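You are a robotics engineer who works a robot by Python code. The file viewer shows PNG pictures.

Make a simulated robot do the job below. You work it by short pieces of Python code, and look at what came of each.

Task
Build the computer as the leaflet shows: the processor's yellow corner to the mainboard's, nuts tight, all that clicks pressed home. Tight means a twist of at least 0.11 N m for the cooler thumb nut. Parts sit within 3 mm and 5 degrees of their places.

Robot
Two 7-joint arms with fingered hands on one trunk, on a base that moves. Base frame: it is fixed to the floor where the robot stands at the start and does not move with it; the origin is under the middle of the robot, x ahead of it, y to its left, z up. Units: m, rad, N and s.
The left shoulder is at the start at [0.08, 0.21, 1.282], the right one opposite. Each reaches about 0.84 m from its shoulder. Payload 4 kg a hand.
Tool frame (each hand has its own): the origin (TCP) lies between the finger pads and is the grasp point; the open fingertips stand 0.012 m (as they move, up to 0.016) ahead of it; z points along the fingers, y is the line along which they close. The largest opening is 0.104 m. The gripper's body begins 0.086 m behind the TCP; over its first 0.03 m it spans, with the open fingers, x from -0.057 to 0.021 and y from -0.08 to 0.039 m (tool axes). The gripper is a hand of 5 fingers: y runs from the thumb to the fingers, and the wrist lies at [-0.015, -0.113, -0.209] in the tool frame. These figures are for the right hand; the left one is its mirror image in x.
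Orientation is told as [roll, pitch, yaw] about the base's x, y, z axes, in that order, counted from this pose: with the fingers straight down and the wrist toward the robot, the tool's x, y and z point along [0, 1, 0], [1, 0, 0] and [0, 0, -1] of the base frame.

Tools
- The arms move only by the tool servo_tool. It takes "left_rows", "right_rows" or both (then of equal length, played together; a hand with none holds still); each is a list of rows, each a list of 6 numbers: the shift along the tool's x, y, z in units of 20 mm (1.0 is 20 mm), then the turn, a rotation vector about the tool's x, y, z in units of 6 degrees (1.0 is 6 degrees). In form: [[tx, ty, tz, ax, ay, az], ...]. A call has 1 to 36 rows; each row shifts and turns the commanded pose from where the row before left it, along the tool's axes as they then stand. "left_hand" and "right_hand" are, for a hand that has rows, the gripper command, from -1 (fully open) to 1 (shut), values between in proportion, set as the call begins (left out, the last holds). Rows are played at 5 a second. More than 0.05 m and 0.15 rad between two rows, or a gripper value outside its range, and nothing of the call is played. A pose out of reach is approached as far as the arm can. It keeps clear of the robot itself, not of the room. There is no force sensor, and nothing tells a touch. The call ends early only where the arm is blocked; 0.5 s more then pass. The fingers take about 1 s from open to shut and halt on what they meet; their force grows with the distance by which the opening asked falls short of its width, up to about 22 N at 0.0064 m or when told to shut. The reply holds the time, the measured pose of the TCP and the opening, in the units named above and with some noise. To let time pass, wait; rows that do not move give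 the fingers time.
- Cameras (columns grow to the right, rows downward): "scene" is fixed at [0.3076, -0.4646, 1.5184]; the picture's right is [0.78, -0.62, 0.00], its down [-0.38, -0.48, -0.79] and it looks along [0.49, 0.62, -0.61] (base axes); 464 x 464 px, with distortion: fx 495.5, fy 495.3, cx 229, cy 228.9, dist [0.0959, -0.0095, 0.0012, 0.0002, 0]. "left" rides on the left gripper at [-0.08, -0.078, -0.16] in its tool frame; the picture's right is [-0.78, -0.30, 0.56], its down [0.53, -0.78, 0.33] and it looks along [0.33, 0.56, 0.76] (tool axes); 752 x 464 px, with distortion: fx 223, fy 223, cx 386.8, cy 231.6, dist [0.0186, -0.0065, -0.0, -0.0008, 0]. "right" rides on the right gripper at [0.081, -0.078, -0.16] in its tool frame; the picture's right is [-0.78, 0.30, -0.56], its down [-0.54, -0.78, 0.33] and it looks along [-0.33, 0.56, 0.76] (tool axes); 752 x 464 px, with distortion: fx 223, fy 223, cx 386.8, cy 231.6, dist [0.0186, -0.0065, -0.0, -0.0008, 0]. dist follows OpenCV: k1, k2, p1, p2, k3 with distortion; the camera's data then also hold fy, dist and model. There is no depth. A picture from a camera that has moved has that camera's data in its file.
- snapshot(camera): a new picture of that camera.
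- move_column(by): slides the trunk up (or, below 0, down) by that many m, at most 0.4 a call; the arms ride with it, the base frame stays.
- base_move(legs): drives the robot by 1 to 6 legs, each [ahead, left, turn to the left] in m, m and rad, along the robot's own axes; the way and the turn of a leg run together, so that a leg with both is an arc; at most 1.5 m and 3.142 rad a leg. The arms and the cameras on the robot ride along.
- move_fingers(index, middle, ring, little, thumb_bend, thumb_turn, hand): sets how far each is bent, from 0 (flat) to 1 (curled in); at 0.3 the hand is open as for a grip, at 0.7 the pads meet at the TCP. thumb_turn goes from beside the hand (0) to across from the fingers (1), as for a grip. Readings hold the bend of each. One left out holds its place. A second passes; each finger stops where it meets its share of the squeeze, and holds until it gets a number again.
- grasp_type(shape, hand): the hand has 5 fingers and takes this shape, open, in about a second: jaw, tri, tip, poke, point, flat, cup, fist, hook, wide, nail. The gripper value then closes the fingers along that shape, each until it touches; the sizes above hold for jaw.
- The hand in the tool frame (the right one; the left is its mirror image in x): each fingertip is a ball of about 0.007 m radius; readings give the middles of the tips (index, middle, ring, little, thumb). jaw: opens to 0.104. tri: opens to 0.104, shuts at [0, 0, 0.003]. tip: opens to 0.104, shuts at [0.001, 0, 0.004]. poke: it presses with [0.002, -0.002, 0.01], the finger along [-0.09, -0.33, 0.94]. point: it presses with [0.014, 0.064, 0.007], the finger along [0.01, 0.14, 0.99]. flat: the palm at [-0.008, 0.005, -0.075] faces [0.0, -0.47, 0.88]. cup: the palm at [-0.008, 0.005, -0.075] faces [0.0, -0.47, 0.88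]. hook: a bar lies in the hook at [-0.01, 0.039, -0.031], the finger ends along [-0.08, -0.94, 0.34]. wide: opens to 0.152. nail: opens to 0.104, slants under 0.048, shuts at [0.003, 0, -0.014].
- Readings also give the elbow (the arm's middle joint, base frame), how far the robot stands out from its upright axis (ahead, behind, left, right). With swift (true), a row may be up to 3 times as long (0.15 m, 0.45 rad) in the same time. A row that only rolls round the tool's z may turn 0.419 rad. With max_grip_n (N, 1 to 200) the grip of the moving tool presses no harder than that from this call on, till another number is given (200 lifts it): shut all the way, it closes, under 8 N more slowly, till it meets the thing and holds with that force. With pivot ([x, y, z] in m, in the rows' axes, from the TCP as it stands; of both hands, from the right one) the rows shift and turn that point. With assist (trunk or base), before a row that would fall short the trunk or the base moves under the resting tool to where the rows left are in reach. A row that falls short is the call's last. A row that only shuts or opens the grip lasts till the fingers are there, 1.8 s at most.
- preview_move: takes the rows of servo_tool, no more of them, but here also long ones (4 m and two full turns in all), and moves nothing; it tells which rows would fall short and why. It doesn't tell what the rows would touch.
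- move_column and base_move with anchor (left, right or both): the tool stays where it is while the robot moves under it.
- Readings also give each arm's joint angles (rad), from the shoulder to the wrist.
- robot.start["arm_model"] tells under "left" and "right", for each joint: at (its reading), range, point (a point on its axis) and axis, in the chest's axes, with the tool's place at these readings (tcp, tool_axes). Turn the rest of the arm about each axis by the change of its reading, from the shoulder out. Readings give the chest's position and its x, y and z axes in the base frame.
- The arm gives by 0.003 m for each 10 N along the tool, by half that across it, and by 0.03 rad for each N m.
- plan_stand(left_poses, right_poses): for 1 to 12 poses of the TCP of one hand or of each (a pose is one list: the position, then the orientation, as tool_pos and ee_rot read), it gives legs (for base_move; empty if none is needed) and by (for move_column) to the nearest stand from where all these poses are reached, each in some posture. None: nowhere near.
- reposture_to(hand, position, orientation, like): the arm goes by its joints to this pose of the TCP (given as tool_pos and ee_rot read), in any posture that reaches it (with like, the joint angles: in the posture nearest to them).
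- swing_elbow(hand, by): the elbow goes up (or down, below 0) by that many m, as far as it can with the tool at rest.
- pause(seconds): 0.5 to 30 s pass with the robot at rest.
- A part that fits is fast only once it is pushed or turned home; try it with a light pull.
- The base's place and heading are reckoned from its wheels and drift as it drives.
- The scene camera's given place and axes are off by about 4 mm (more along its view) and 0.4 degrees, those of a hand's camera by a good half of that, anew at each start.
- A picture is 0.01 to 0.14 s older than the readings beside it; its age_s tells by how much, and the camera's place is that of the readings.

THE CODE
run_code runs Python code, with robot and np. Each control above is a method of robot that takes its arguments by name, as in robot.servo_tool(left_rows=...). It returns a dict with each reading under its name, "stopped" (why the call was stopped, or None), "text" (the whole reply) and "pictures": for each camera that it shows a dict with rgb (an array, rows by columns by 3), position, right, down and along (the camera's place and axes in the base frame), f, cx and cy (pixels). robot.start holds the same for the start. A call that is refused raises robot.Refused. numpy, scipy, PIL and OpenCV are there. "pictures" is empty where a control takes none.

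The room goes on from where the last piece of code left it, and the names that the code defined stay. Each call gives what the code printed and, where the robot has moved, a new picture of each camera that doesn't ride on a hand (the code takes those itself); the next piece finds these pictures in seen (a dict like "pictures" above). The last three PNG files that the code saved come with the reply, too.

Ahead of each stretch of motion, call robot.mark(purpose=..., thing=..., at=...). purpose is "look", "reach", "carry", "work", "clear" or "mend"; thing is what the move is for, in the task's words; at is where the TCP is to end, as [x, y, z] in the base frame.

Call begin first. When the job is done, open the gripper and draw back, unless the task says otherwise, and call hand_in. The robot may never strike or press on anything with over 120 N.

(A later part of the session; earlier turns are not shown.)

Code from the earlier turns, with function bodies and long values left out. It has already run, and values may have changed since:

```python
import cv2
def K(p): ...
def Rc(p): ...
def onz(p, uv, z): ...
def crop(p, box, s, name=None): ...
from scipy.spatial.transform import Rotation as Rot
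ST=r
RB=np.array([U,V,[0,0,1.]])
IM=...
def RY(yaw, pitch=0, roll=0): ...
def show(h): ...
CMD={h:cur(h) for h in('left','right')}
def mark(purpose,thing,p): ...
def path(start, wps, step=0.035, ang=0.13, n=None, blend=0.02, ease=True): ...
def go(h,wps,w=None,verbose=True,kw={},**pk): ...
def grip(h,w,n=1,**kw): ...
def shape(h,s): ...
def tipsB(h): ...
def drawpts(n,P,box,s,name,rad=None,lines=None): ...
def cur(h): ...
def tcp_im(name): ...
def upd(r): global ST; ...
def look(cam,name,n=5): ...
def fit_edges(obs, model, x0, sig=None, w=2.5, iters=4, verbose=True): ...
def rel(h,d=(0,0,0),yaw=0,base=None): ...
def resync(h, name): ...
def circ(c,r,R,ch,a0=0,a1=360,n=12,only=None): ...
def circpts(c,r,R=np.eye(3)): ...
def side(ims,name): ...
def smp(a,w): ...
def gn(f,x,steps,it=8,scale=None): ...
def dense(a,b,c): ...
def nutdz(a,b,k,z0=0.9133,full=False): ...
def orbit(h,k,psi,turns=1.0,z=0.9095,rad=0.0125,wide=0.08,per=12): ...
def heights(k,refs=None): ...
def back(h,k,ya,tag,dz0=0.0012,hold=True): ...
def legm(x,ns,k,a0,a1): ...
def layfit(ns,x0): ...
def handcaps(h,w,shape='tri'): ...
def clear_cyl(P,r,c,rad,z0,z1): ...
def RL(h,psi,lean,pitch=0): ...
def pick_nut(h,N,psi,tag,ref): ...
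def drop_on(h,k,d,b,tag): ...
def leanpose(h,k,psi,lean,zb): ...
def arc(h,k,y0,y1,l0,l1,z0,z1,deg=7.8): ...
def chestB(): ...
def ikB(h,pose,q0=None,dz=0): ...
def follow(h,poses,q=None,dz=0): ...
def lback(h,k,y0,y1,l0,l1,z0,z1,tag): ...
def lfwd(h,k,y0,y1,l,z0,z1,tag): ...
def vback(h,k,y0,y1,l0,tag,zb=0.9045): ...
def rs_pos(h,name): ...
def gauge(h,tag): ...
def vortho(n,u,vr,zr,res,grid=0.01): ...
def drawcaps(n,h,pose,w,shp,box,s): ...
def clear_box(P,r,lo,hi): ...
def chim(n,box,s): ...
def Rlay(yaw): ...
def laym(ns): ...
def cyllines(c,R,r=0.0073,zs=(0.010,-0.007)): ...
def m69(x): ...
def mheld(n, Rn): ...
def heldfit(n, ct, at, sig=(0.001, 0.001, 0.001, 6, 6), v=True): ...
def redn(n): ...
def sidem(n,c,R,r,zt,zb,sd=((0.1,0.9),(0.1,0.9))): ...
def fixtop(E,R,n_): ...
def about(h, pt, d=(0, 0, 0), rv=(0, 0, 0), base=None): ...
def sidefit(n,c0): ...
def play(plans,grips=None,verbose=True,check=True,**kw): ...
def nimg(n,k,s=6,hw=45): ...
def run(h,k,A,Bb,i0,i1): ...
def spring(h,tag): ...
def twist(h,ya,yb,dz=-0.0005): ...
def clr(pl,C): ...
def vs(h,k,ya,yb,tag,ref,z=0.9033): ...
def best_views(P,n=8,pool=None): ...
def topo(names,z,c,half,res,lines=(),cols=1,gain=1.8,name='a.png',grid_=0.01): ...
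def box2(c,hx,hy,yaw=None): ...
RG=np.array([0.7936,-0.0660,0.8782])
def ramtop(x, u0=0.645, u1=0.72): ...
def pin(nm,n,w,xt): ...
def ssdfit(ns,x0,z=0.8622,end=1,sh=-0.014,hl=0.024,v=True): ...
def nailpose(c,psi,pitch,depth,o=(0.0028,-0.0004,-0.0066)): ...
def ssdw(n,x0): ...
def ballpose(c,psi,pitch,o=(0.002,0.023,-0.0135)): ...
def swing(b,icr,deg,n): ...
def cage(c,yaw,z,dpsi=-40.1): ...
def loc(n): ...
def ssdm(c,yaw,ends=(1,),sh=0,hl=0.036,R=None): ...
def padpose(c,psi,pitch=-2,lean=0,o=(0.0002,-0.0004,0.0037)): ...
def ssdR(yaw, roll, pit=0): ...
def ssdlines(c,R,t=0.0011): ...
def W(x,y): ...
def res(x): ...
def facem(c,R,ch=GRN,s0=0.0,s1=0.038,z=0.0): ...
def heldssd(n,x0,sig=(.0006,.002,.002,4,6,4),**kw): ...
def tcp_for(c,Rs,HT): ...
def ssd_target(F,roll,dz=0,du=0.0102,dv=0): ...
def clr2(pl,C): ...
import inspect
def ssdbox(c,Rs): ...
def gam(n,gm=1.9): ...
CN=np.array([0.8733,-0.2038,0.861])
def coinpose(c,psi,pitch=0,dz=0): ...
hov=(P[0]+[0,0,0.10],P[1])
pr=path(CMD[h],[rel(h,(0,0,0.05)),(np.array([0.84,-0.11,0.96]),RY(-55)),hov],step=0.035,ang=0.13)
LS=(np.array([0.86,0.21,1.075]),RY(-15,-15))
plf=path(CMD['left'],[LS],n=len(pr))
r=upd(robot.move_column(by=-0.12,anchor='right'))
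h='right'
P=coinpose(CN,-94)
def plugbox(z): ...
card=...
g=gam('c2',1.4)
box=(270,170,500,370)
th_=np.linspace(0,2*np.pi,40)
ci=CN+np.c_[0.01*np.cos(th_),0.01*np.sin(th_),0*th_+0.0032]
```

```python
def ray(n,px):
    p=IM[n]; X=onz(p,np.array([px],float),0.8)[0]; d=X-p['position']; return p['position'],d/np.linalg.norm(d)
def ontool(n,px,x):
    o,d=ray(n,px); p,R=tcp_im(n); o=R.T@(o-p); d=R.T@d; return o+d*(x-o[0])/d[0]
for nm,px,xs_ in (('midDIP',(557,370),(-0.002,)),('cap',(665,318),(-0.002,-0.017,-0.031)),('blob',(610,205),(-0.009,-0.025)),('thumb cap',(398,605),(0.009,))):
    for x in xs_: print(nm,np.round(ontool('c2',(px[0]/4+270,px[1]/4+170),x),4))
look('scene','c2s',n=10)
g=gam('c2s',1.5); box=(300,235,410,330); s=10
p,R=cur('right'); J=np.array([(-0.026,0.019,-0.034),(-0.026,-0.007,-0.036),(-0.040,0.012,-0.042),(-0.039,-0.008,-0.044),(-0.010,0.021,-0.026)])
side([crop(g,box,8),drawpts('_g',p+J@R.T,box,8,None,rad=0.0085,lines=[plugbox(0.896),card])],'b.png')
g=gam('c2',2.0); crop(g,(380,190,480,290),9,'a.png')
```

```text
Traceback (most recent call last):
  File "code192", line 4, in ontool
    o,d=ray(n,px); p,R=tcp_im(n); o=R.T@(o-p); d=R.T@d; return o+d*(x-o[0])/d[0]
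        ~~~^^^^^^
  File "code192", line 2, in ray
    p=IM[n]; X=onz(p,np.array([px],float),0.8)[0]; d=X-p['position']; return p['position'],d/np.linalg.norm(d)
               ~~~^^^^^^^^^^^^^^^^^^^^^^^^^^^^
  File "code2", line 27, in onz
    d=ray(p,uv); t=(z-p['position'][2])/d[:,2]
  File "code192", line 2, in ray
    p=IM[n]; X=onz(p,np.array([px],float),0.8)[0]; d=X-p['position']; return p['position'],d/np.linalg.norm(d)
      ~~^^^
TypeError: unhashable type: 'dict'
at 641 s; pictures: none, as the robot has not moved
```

```python
import linecache,re
def ray(p, uv):
    uv=np.array(uv,float).reshape(-1,1,2)
    n=cv2.undistortPointsIter(uv,K(p),np.array(p['dist']),None,None,(3,50,1e-9)).reshape(-1,2)
    d=np.c_[n,np.ones(len(n))]@Rc(p)
    return d/np.linalg.norm(d,axis=1,keepdims=True)
def ontool(n,px,x):
    o=IM[n]['position']; d=ray(IM[n],px)[0]; p,R=tcp_im(n); o=R.T@(o-p); d=R.T@d; return o+d*(x-o[0])/d[0]
import types
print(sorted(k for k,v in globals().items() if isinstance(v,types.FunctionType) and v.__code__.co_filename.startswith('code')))
for nm,px,xs_ in (('midDIP',(557,370),(-0.002,)),('cap',(665,318),(-0.002,-0.017,-0.031)),('blob',(610,205),(-0.009,-0.025)),('thumb cap',(398,605),(0.009,))):
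    for x in xs_: print(nm,np.round(ontool('c2',(px[0]/4+270,px[1]/4+170),x),4))
look('scene','c2s',n=10)
g=gam('c2s',1.5); box=(300,235,410,330)
p,R=cur('right'); J_=np.array([(-0.026,0.019,-0.034),(-0.026,-0.007,-0.036),(-0.040,0.012,-0.042),(-0.039,-0.008,-0.044),(-0.010,0.021,-0.026)])
side([crop(g,box,8),drawpts('_g',p+J_@R.T,box,8,None,rad=0.0085,lines=[plugbox(0.896),card])],'b.png')
g=gam('c2',2.0); crop(g,(380,190,480,290),9,'a.png')
```

```text
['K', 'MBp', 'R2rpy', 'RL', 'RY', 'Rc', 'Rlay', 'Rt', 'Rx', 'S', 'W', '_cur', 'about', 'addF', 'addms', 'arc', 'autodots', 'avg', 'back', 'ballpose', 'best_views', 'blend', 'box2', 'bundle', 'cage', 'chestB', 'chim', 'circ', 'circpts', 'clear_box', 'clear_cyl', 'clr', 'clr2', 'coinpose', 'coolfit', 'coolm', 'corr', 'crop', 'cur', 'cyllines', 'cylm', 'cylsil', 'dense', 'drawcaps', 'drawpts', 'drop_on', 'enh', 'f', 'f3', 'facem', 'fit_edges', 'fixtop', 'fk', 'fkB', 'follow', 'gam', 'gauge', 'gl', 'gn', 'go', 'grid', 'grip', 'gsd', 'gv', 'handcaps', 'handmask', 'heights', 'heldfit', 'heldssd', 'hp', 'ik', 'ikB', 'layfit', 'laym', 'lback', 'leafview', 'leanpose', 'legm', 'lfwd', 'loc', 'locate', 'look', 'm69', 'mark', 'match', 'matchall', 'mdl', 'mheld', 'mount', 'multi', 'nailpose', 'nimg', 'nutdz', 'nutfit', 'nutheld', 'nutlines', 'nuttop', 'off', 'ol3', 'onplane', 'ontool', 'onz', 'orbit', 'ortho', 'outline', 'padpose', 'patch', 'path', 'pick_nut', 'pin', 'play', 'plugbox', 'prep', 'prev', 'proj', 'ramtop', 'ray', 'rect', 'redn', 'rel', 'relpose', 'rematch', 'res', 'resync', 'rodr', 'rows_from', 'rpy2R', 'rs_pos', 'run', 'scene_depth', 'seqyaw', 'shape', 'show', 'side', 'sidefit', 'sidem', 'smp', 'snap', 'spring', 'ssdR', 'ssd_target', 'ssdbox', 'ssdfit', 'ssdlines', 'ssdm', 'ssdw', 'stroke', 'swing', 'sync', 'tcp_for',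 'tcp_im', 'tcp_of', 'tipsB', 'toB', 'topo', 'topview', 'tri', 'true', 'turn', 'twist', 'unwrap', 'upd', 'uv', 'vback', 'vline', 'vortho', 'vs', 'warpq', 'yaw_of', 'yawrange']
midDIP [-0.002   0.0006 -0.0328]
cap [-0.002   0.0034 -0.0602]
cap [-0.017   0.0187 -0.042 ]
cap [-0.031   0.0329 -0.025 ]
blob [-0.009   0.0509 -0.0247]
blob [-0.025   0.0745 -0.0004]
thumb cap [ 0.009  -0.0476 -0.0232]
at 641 s; pictures: b.png, a.png
```

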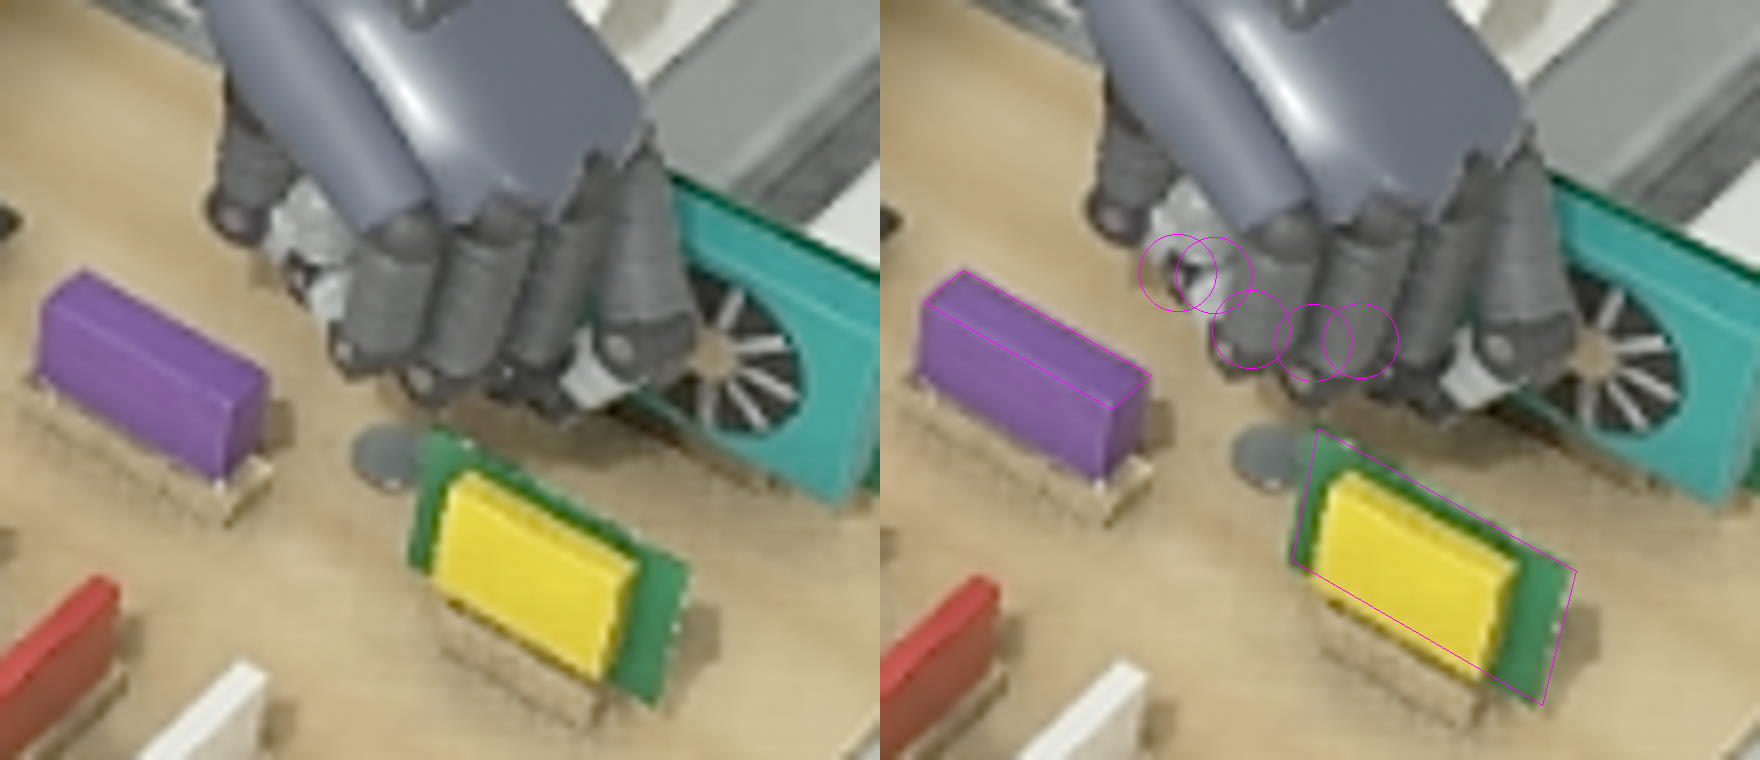

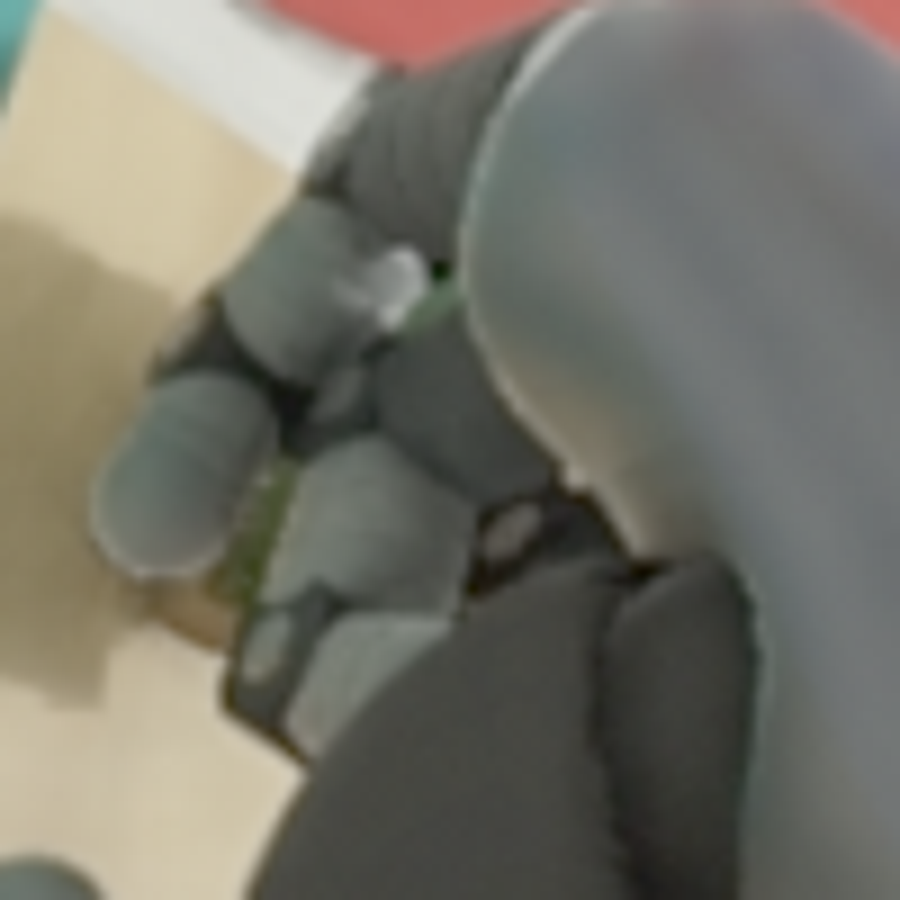

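```python
def ontool2(n,px,x,h='right'):
    o=IM[n]['position']; d=ray(IM[n],px)[0]; p,R=cur(h); o=R.T@(o-p); d=R.T@d; return o+d*(x-o[0])/d[0]
print('mid PIP',np.round(ontool('c2',(340/9+380-.5,400/9+190-.5),-0.002),4))
for nm,px,xs_ in (('ring',(420,383),(-0.032,-0.035)),('little',(345,350),(-0.045,-0.048)),('index',(620,350),(-0.005,)),('mid',(510,385),(-0.018,)),('thumb',(232,218),(-0.008,))):
    for x in xs_: print(nm,np.round(ontool2('c2s',(px[0]/8+300-.5,px[1]/8+235-.5),x),4))
```

```text
mid PIP [-0.002   0.028  -0.0328]
ring [-0.032   0.0208 -0.0276]
ring [-0.035   0.0224 -0.0307]
little [-0.045   0.0095 -0.0376]
little [-0.048   0.0112 -0.0407]
index [-0.005   0.0493 -0.0397]
mid [-0.018   0.0336 -0.027 ]
thumb [-0.008  -0.0459 -0.0172]
at 641 s; pictures: none, as the robot has not moved
```

```python
h='right'
def coinm(x,z=0.8642,ch=(0,0,1),r=0.01,**k): return circ(np.array([x[0],x[1],z]),r,np.eye(3),ch,n=20,**k)
x=fit_edges(['c2'],lambda x:coinm(x,r=x[2]),[0.8733,-0.2038,0.01],(.002,.002,.0005))
x1=fit_edges(['c1'],lambda x:coinm(x,r=x[2]),[0.8733,-0.2038,0.01],(.002,.002,.0005))
CN2=np.array([x[0],x[1],0.861])
P=coinpose(CN2+[0,0.003,0],-93)
resync(h,'c2')
go(h,[(P[0]+[0,0,0.030],P[1]),(P[0]+[0,0,0.010],P[1])],n=5,blend=0.005)
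look('right','c3'); look('scene','c3s',n=8); print(ST['right_fingertips'],ST['right_bend'])
x=fit_edges(['c3'],lambda x:coinm(x,r=x[2]),x,(.002,.002,.0005))
g=gam('c3',1.4); box=(300,190,480,370); a=drawpts('_g',None,box,5,None,lines=[circpts((x[0],x[1],0.8642),x[2])])
g=gam('c3s',1.5); box=(300,235,410,330)
side([a,drawpts('_g',None,box,8,None,lines=[plugbox(0.896),card])],'a.png')
```

```text
fit [ 0.8728 -0.2035  0.0098] sd [0.0001 0.0001 0.0001] n 39 rms 0.2093
fit [ 0.8727 -0.2034  0.01  ] sd [0.0001 0.0001 0.0001] n 40 rms 0.0877
resync [ 0.4 -0.3 -1. ] [0.14 0.19 0.04]
right pos [ 0.8691 -0.1996  0.8656] rpy [-7.000e-02 -3.400e-01 -9.316e+01] w 0.0301 cmd-meas [ 1.7 -1.2 -0.8] [ 0.34 -0.09  0.16] t 642.4
[[0.0024, 0.0221, -0.0138], [-0.0094, -0.0043, -0.0473], [-0.0245, -0.0071, -0.0547], [-0.0361, -0.0076, -0.0626], [0.0023, -0.023, -0.0152]] [0.7, 0.93, 0.95, 0.96, 0.5, 1.0]
fit [ 0.8726 -0.2021  0.0101] sd [0.0001 0.0001 0.0001] n 28 rms 0.1856
at 642 s; pictures: scene, a.png
```

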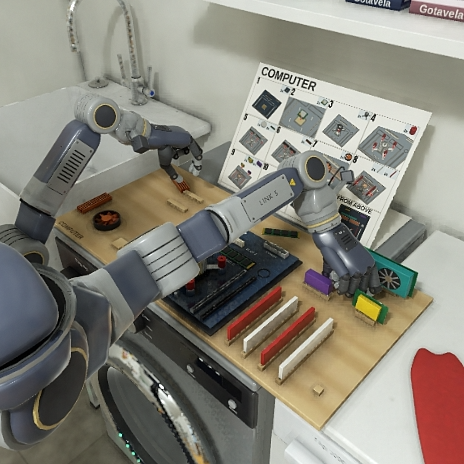

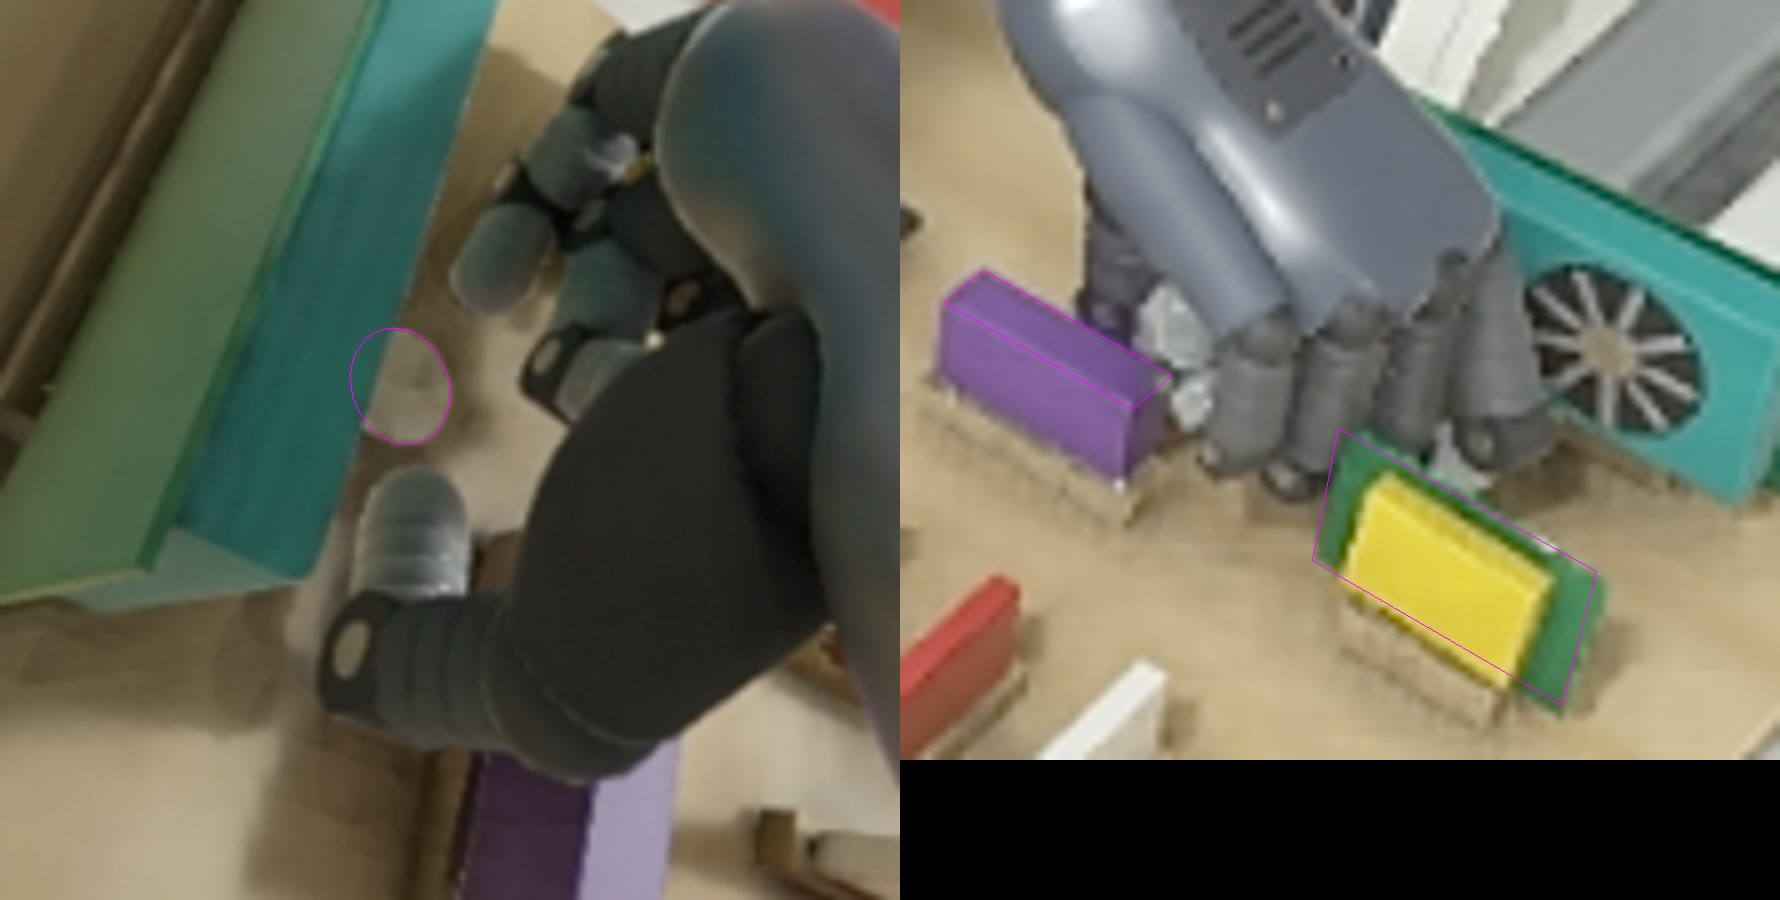

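```python
box=(335,275,400,335)
a=drawpts('_g',None,box,12,None,lines=[card]) 
gam('c2s',1.5); b=drawpts('_g',None,box,12,None,lines=[card])
side([b,a],'a.png')
p,R=tcp_im('c3'); print(p, (np.array([x[0],x[1],0.8626])-p)@R)
for nm,j in (('ringPIP',(-0.026,0.022,-0.035)),('midPIP',(-0.010,0.028,-0.033)),('litPIP',(-0.039,0.011,-0.042)),('litDIP',(-0.038,-0.008,-0.047))): print(nm,np.round(p+R@np.array(j),4))
```

```text
[ 0.8691255  -0.19957837  0.86564217] [0.00365125 0.00231925 0.0030514 ]
ringPIP [ 0.842  -0.2199  0.9008]
midPIP [ 0.8577 -0.2268  0.8988]
litPIP [ 0.8296 -0.2082  0.9078]
litDIP [ 0.8317 -0.1892  0.9126]
at 642 s; pictures: a.png
```

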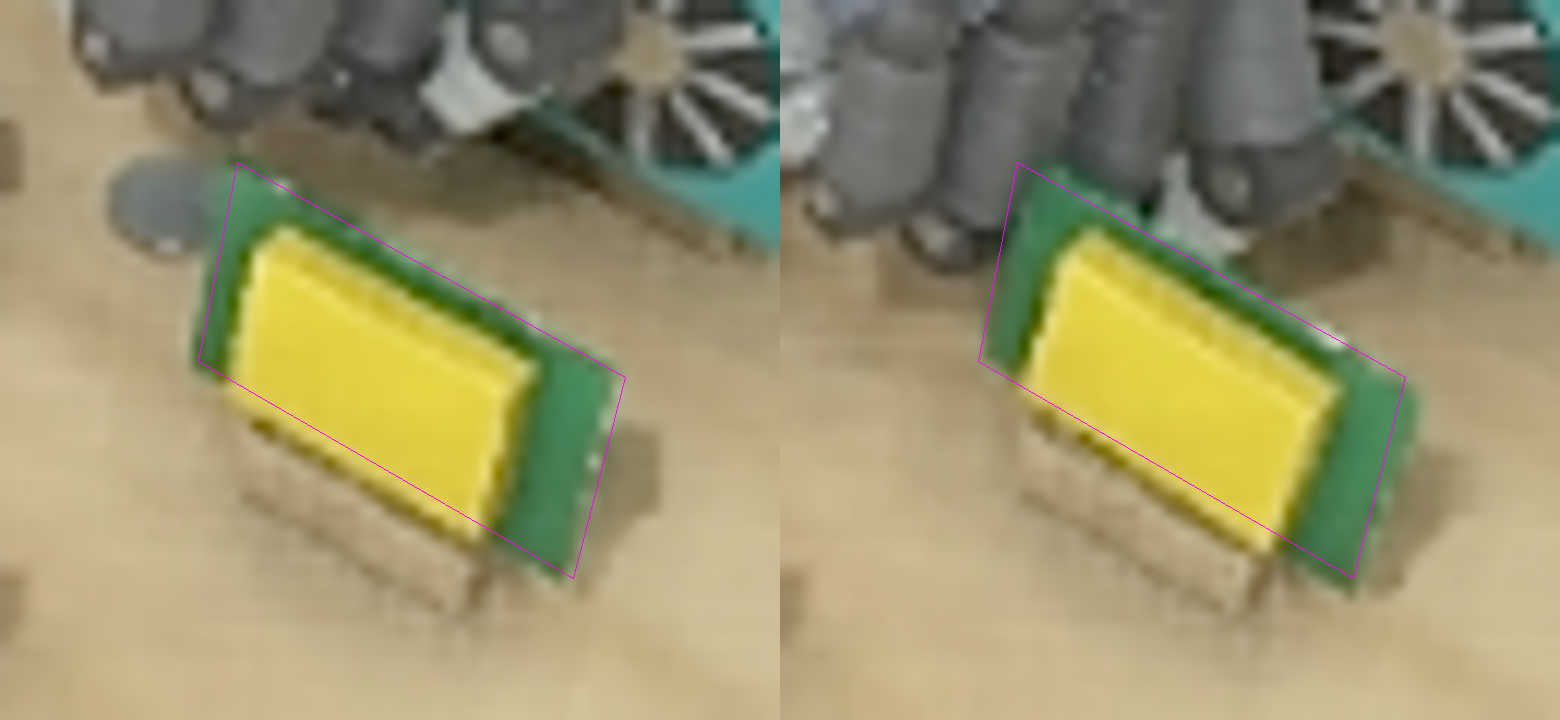

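```python
h='right'
resync(h,'c3')
CN2=np.array([x[0],x[1],0.861])
R=Rot.from_euler('y',4,degrees=True).as_matrix()@RY(-94)
o=np.array([0.0023,-0.0004,-0.0145]); ball=CN2+[0,0.0022,0.0083-0.0006]
P=(ball-R@o,R); print(P[0]-CMD[h][0])
go(h,[P],n=4)
look('right','c4'); look('scene','c4s',n=8); print(ST['right_fingertips'],ST['right_bend'],np.round(tipsB(h)[[0,4]],4))
x=fit_edges(['c4'],lambda x:coinm(x,r=x[2],a0=60,a1=300,ch=(-1,0,1.2)),x,(.002,.002,.0001))
p,R=tcp_im('c4'); print('coin in tool',(np.array([x[0],x[1],0.8626])-p)@R)
g=gam('c4',1.7); box=(320,220,450,350); a=crop(g,box,6); a2=drawpts('_g',None,box,6,None,lines=[circpts((x[0],x[1],0.8642),x[2])])
g=gam('c4s',1.5); box=(315,255,410,335)
side([a,a2],'a.png'); drawpts('_g',None,box,9,'b.png',lines=[plugbox(0.896),card])
```

```text
resync [-1.7  1.2  0.8] [-0.34  0.09 -0.16]
[ 0.00018503 -0.00057326 -0.01124485]
right pos [ 0.8712 -0.2014  0.8555] rpy [ -3.98  -0.53 -93.84] w 0.0303 cmd-meas [-1.9  1.2 -1.1] [ 0.25 -0.01 -0.16] t 643.6
[[0.0024, 0.0221, -0.0138], [-0.0094, -0.0043, -0.0473], [-0.0255, -0.0071, -0.055], [-0.0361, -0.0076, -0.0626], [0.0023, -0.023, -0.0152]] [0.71, 0.93, 0.95, 0.96, 0.5, 1.0] [[ 0.8731 -0.2235  0.8693]
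 [ 0.8761 -0.1785  0.8703]]
fit [ 0.871  -0.2002  0.0102] sd [0.0002 0.0004 0.0001] n 13 rms 0.3052
coin in tool [-0.00094221 -0.00118015 -0.00703551]
at 644 s; pictures: scene, a.png, b.png
```

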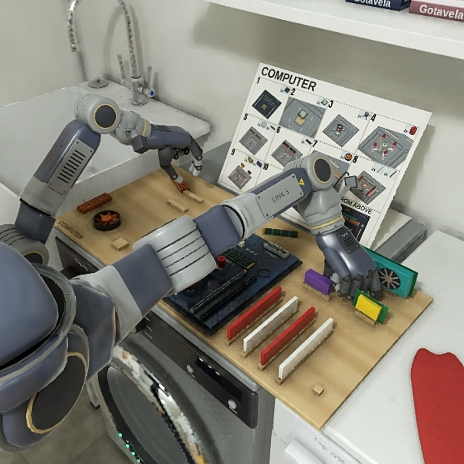

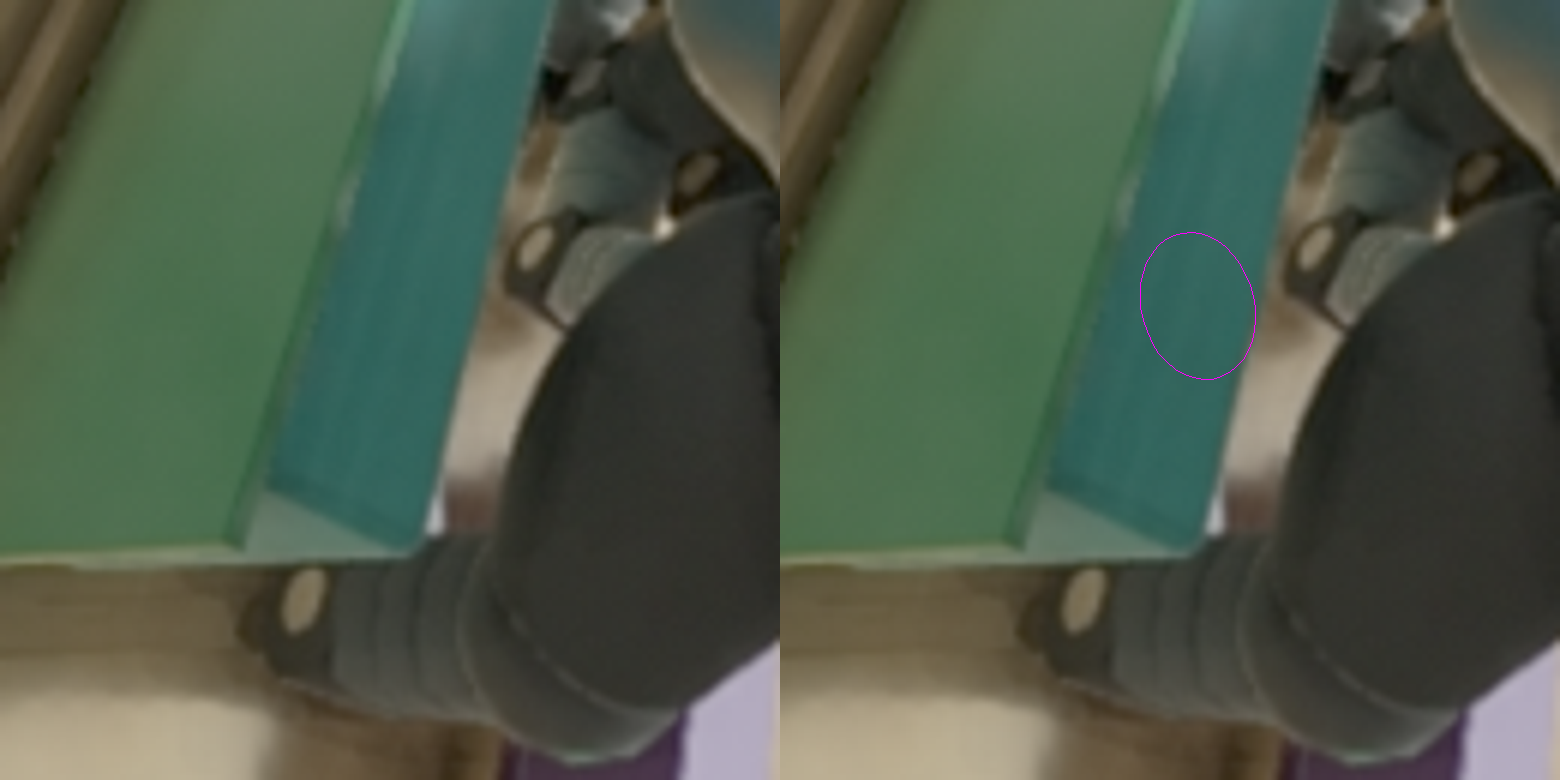

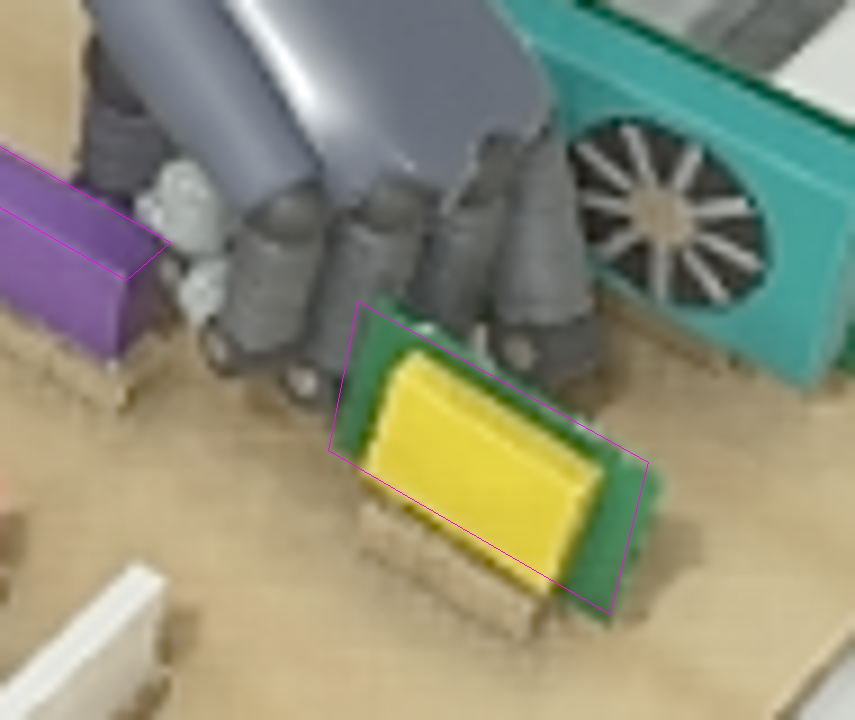

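```python
h='right'
CN2=np.array([0.8727,-0.2030,0.861])
go(h,[rel(h,(-0.0019,-0.0004,-0.0008))],n=1)
print(np.round(tipsB(h)[[0,4]],4))
grip(h,0,max_grip_n=5)
print(ST['right_fingertips'],ST['right_gripper_width'],np.round(tipsB(h)[[0,4]],4))
```

```text
right pos [ 0.8697 -0.2014  0.8558] rpy [ -3.81  -0.49 -93.81] w 0.03 cmd-meas [-2.3  0.9 -2.2] [ 0.22  0.17 -0.19] t 644.3
[[ 0.8716 -0.2236  0.8696]
 [ 0.8745 -0.1786  0.8706]]
right pos [ 0.869  -0.2015  0.8545] rpy [ -3.93  -0.52 -93.79] w 0.0209 cmd-meas [-1.6  0.9 -0.9] [ 0.25  0.04 -0.2 ] t 645.0
[[0.0033, 0.0152, -0.0143], [-0.0094, -0.0043, -0.0473], [-0.0248, -0.0071, -0.0566], [-0.0361, -0.0076, -0.0626], [0.0022, -0.0182, -0.0157]] 0.0209 [[ 0.8723 -0.2168  0.8687]
 [ 0.8735 -0.1834  0.8699]]
at 645 s; pictures: scene
```

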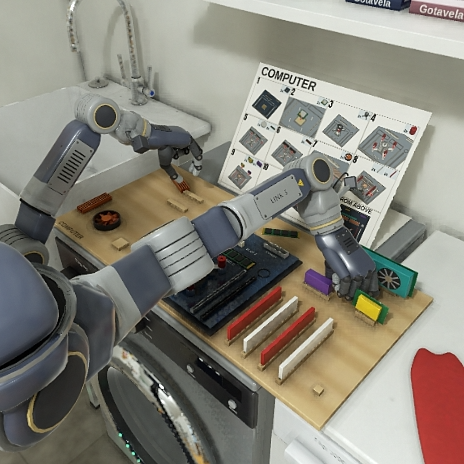

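```python
h='right'
mark('carry','coin',(0.7936,-0.066,0.873))
play({h:[rel(h,(0,0,0.005)),rel(h,(0,0,0.013))]})
print(ST['right_fingertips'],ST['right_gripper_width'],np.round(tipsB(h)[[0,4]],4))
look('right','c5',n=2); look('scene','c5s',n=2)
g=gam('c5',1.7); box=(320,220,450,350); a=crop(g,box,6)
g=gam('c5s',1.5); box=(315,255,410,335); side([a,drawpts('_g',None,box,9,None,lines=[plugbox(0.896),card])],'a.png')
```

```text
right pos [ 0.8688 -0.2023  0.8664] rpy [ -3.98  -0.24 -93.8 ] w 0.0131 cmd-meas [-1.4  1.8  0.2] [-0.04  0.02 -0.19] t 645.9
[[0.0027, 0.0124, -0.0131], [-0.0087, -0.0037, -0.0516], [-0.024, -0.0068, -0.0605], [-0.0354, -0.0086, -0.0654], [0.0034, -0.0166, -0.0143]] 0.0131 [[ 0.8716 -0.2149  0.8793]
 [ 0.8743 -0.186   0.8803]]
at 646 s; pictures: scene, a.png
```

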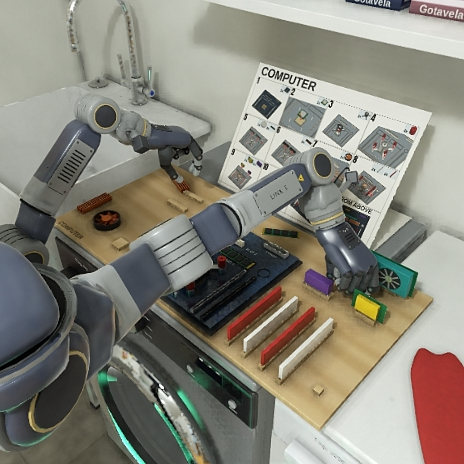

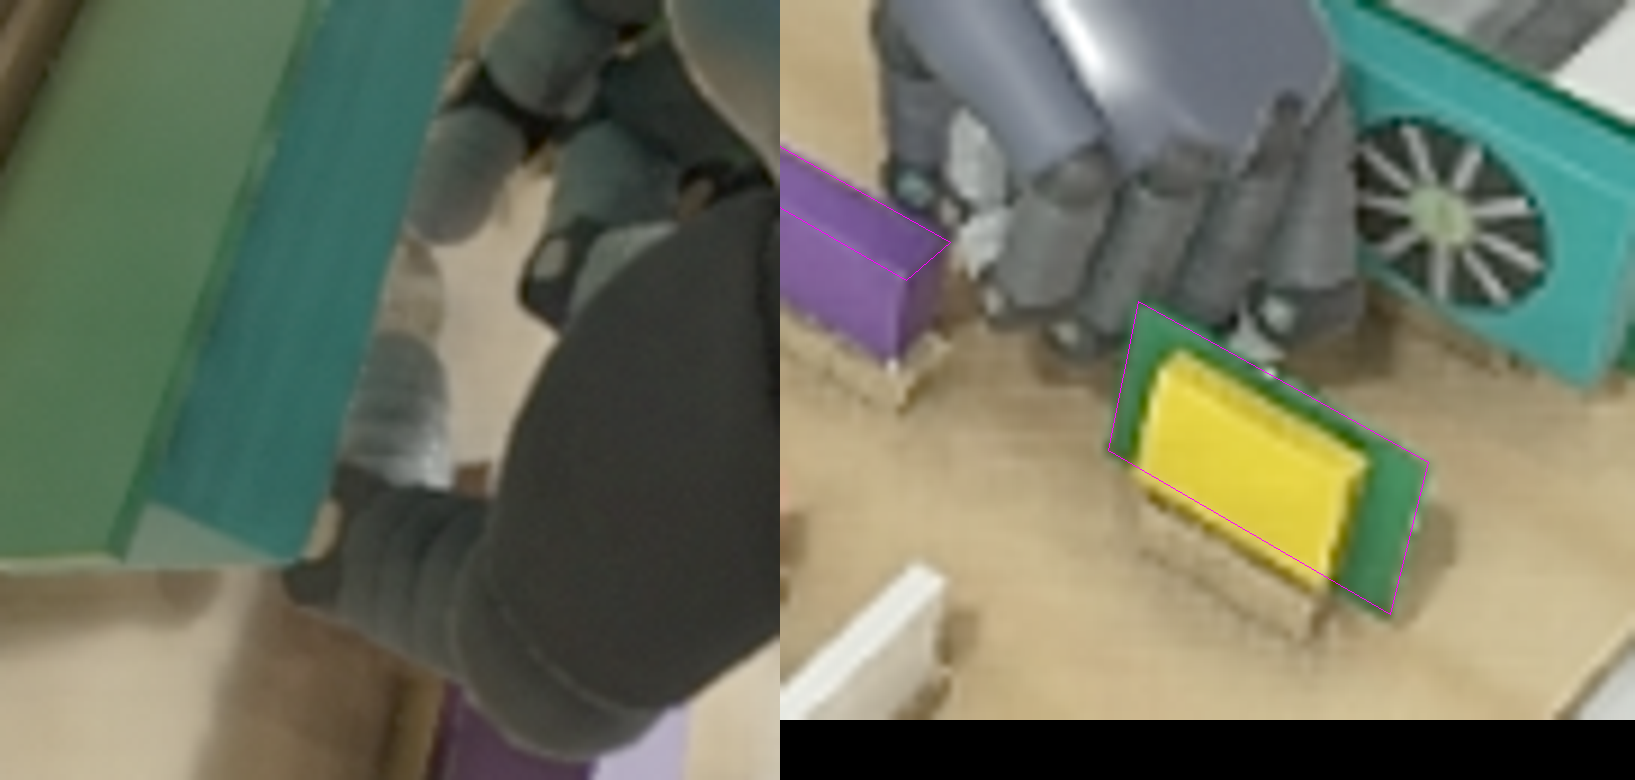

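```python
look('right','c5'); g=gam('c5',1.9); box=(355,235,425,305); T_=tipsB('right')[[0,4]]; m=T_.mean(0); print(T_,ST['t'])
a=crop(g,box,11)
b=drawpts('_g',T_,box,11,None,rad=0.0073,lines=[circpts((m[0],m[1],0.8642),0.01),circpts((m[0],m[1],m[2]-0.0052),0.01)])
side([a,b],'a.png')
```

```text
[[ 0.87160745 -0.21489514  0.87930985]
 [ 0.87431108 -0.18600628  0.88033638]] 645.9
at 646 s; pictures: a.png
```

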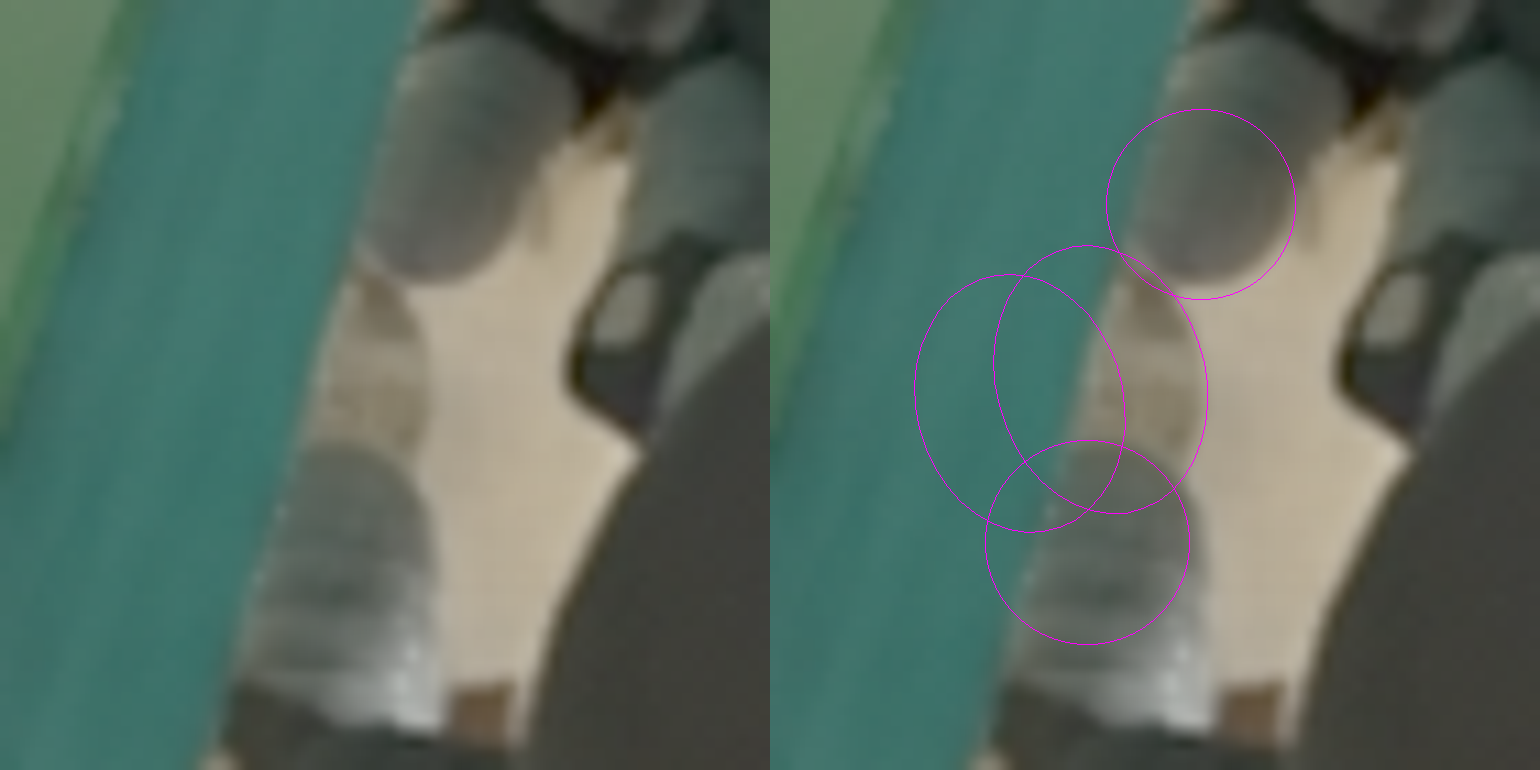

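```python
h='right'
def sep(h): T_=np.array(ST[h+'_fingertips']); return round(np.linalg.norm(T_[0]-T_[4])*1e3,1)
print(sep(h))
play({h:[rel(h,(0,0,0.003)),rel(h,(0,0,0.007))]})
print(sep(h),ST['right_fingertips'])
look('right','c6',n=2); g=gam('c6',1.9); box=(355,235,425,305); T_=tipsB('right')[[0,4]]; m=T_.mean(0)
side([crop(g,box,11),drawpts('_g',T_,box,11,None,rad=0.0073,lines=[circpts((m[0],m[1],0.8642),0.01),circpts((m[0],m[1],m[2]-0.0052),0.01)])],'a.png')
```

```text
29.0
right pos [ 0.8678 -0.2017  0.8729] rpy [ -3.94  -0.26 -93.8 ] w 0.013 cmd-meas [-0.4  1.2  0.7] [-0.02  0.06 -0.19] t 646.8
29.0 [[0.0027, 0.0124, -0.0131], [-0.0098, -0.0029, -0.0563], [-0.0253, -0.0053, -0.0641], [-0.037, -0.0068, -0.0686], [0.0034, -0.0166, -0.0143]]
at 647 s; pictures: scene, a.png
```

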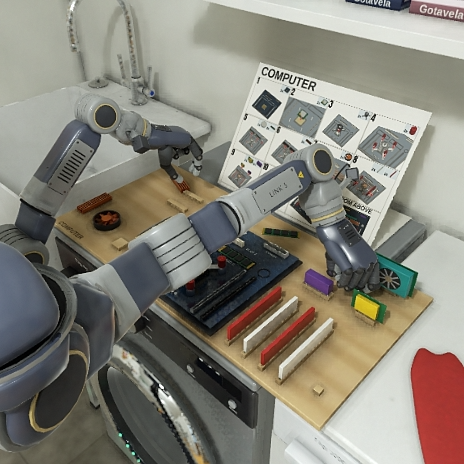

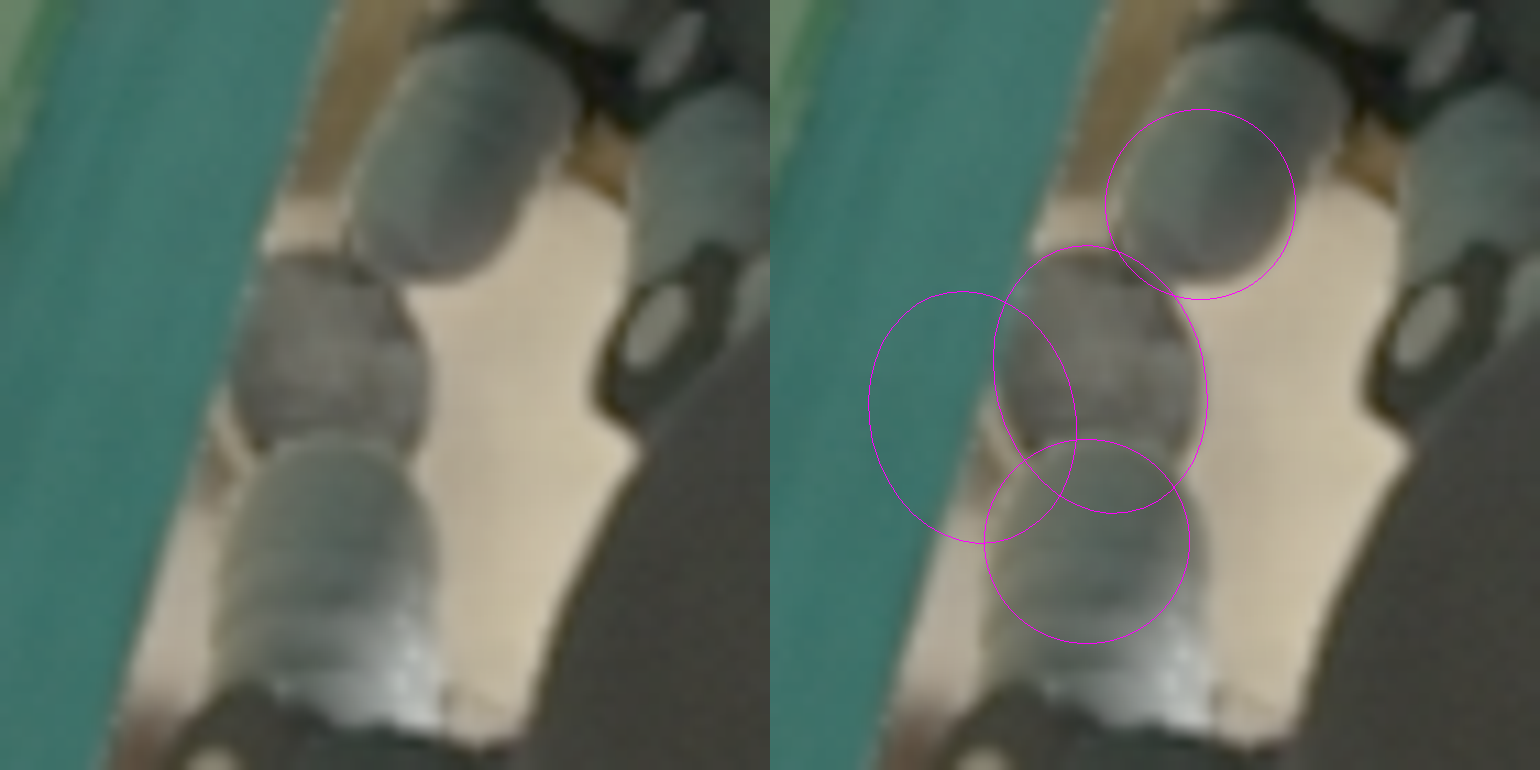

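```python
h='right'
CT=np.array([0.003,-0.0020,-0.0083])  # coin top centre in the tool frame
R=RY(-88); T=(np.array([RG[0],RG[1],0.8767+0.0032+0.006])-R@CT,R)
p0=CMD[h][0]
pp=path(CMD[h],[((p0[0],p0[1]+0.002,0.903),CMD[h][1]),((0.835,-0.125,0.905),RY(-90)),((T[0][0],T[0][1]-0.003,0.897),R),T],step=0.025,blend=0.008)
print(len(pp),[np.round(p,3).tolist() for p,_ in pp])
play({h:pp})
print(sep(h),ST['right_fingertips'])
look('right','c7'); print(loc('c7'))
p,R=tcp_im('c7'); c=p+R@CT
g=gam('c7',1.9); box=(330,230,440,330)
side([crop(g,box,8),drawpts('_g',None,box,8,None,lines=[circpts(c,0.01),circpts((RG[0],RG[1],0.8782),0.0104),circpts((RG[0],RG[1],0.8782),0.0122)])],'a.png')
crop(gam('c7',1.4),(0,0,752,464),2,'b.png')
```

```text
10 [[0.867, -0.2, 0.882], [0.867, -0.198, 0.9], [0.859, -0.179, 0.904], [0.849, -0.156, 0.904], [0.839, -0.134, 0.905], [0.826, -0.114, 0.903], [0.811, -0.095, 0.901], [0.795, -0.077, 0.898], [0.791, -0.069, 0.886], [0.791, -0.068, 0.878]]
right pos [ 0.791  -0.0694  0.8768] rpy [ 1.000e-02 -1.000e-02 -8.798e+01] w 0.0127 cmd-meas [-0.4  1.3  0.8] [ 0.01  0.01 -0.02] t 649.8
29.0 [[0.0027, 0.0124, -0.0131], [-0.0098, -0.0029, -0.0563], [-0.0253, -0.0053, -0.0641], [-0.037, -0.0068, -0.0686], [0.0034, -0.0166, -0.0143]]
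(array([ 0.79279308, -0.06953755,  0.87732525]), array([[ 9.99382547e-01,  3.51120958e-02, -1.29086984e-03],
       [ 3.51123813e-02, -9.99383350e-01,  1.99176161e-04],
       [-1.28308034e-03, -2.44378693e-04, -9.99999147e-01]]))
at 650 s; pictures: scene, a.png, b.png
```

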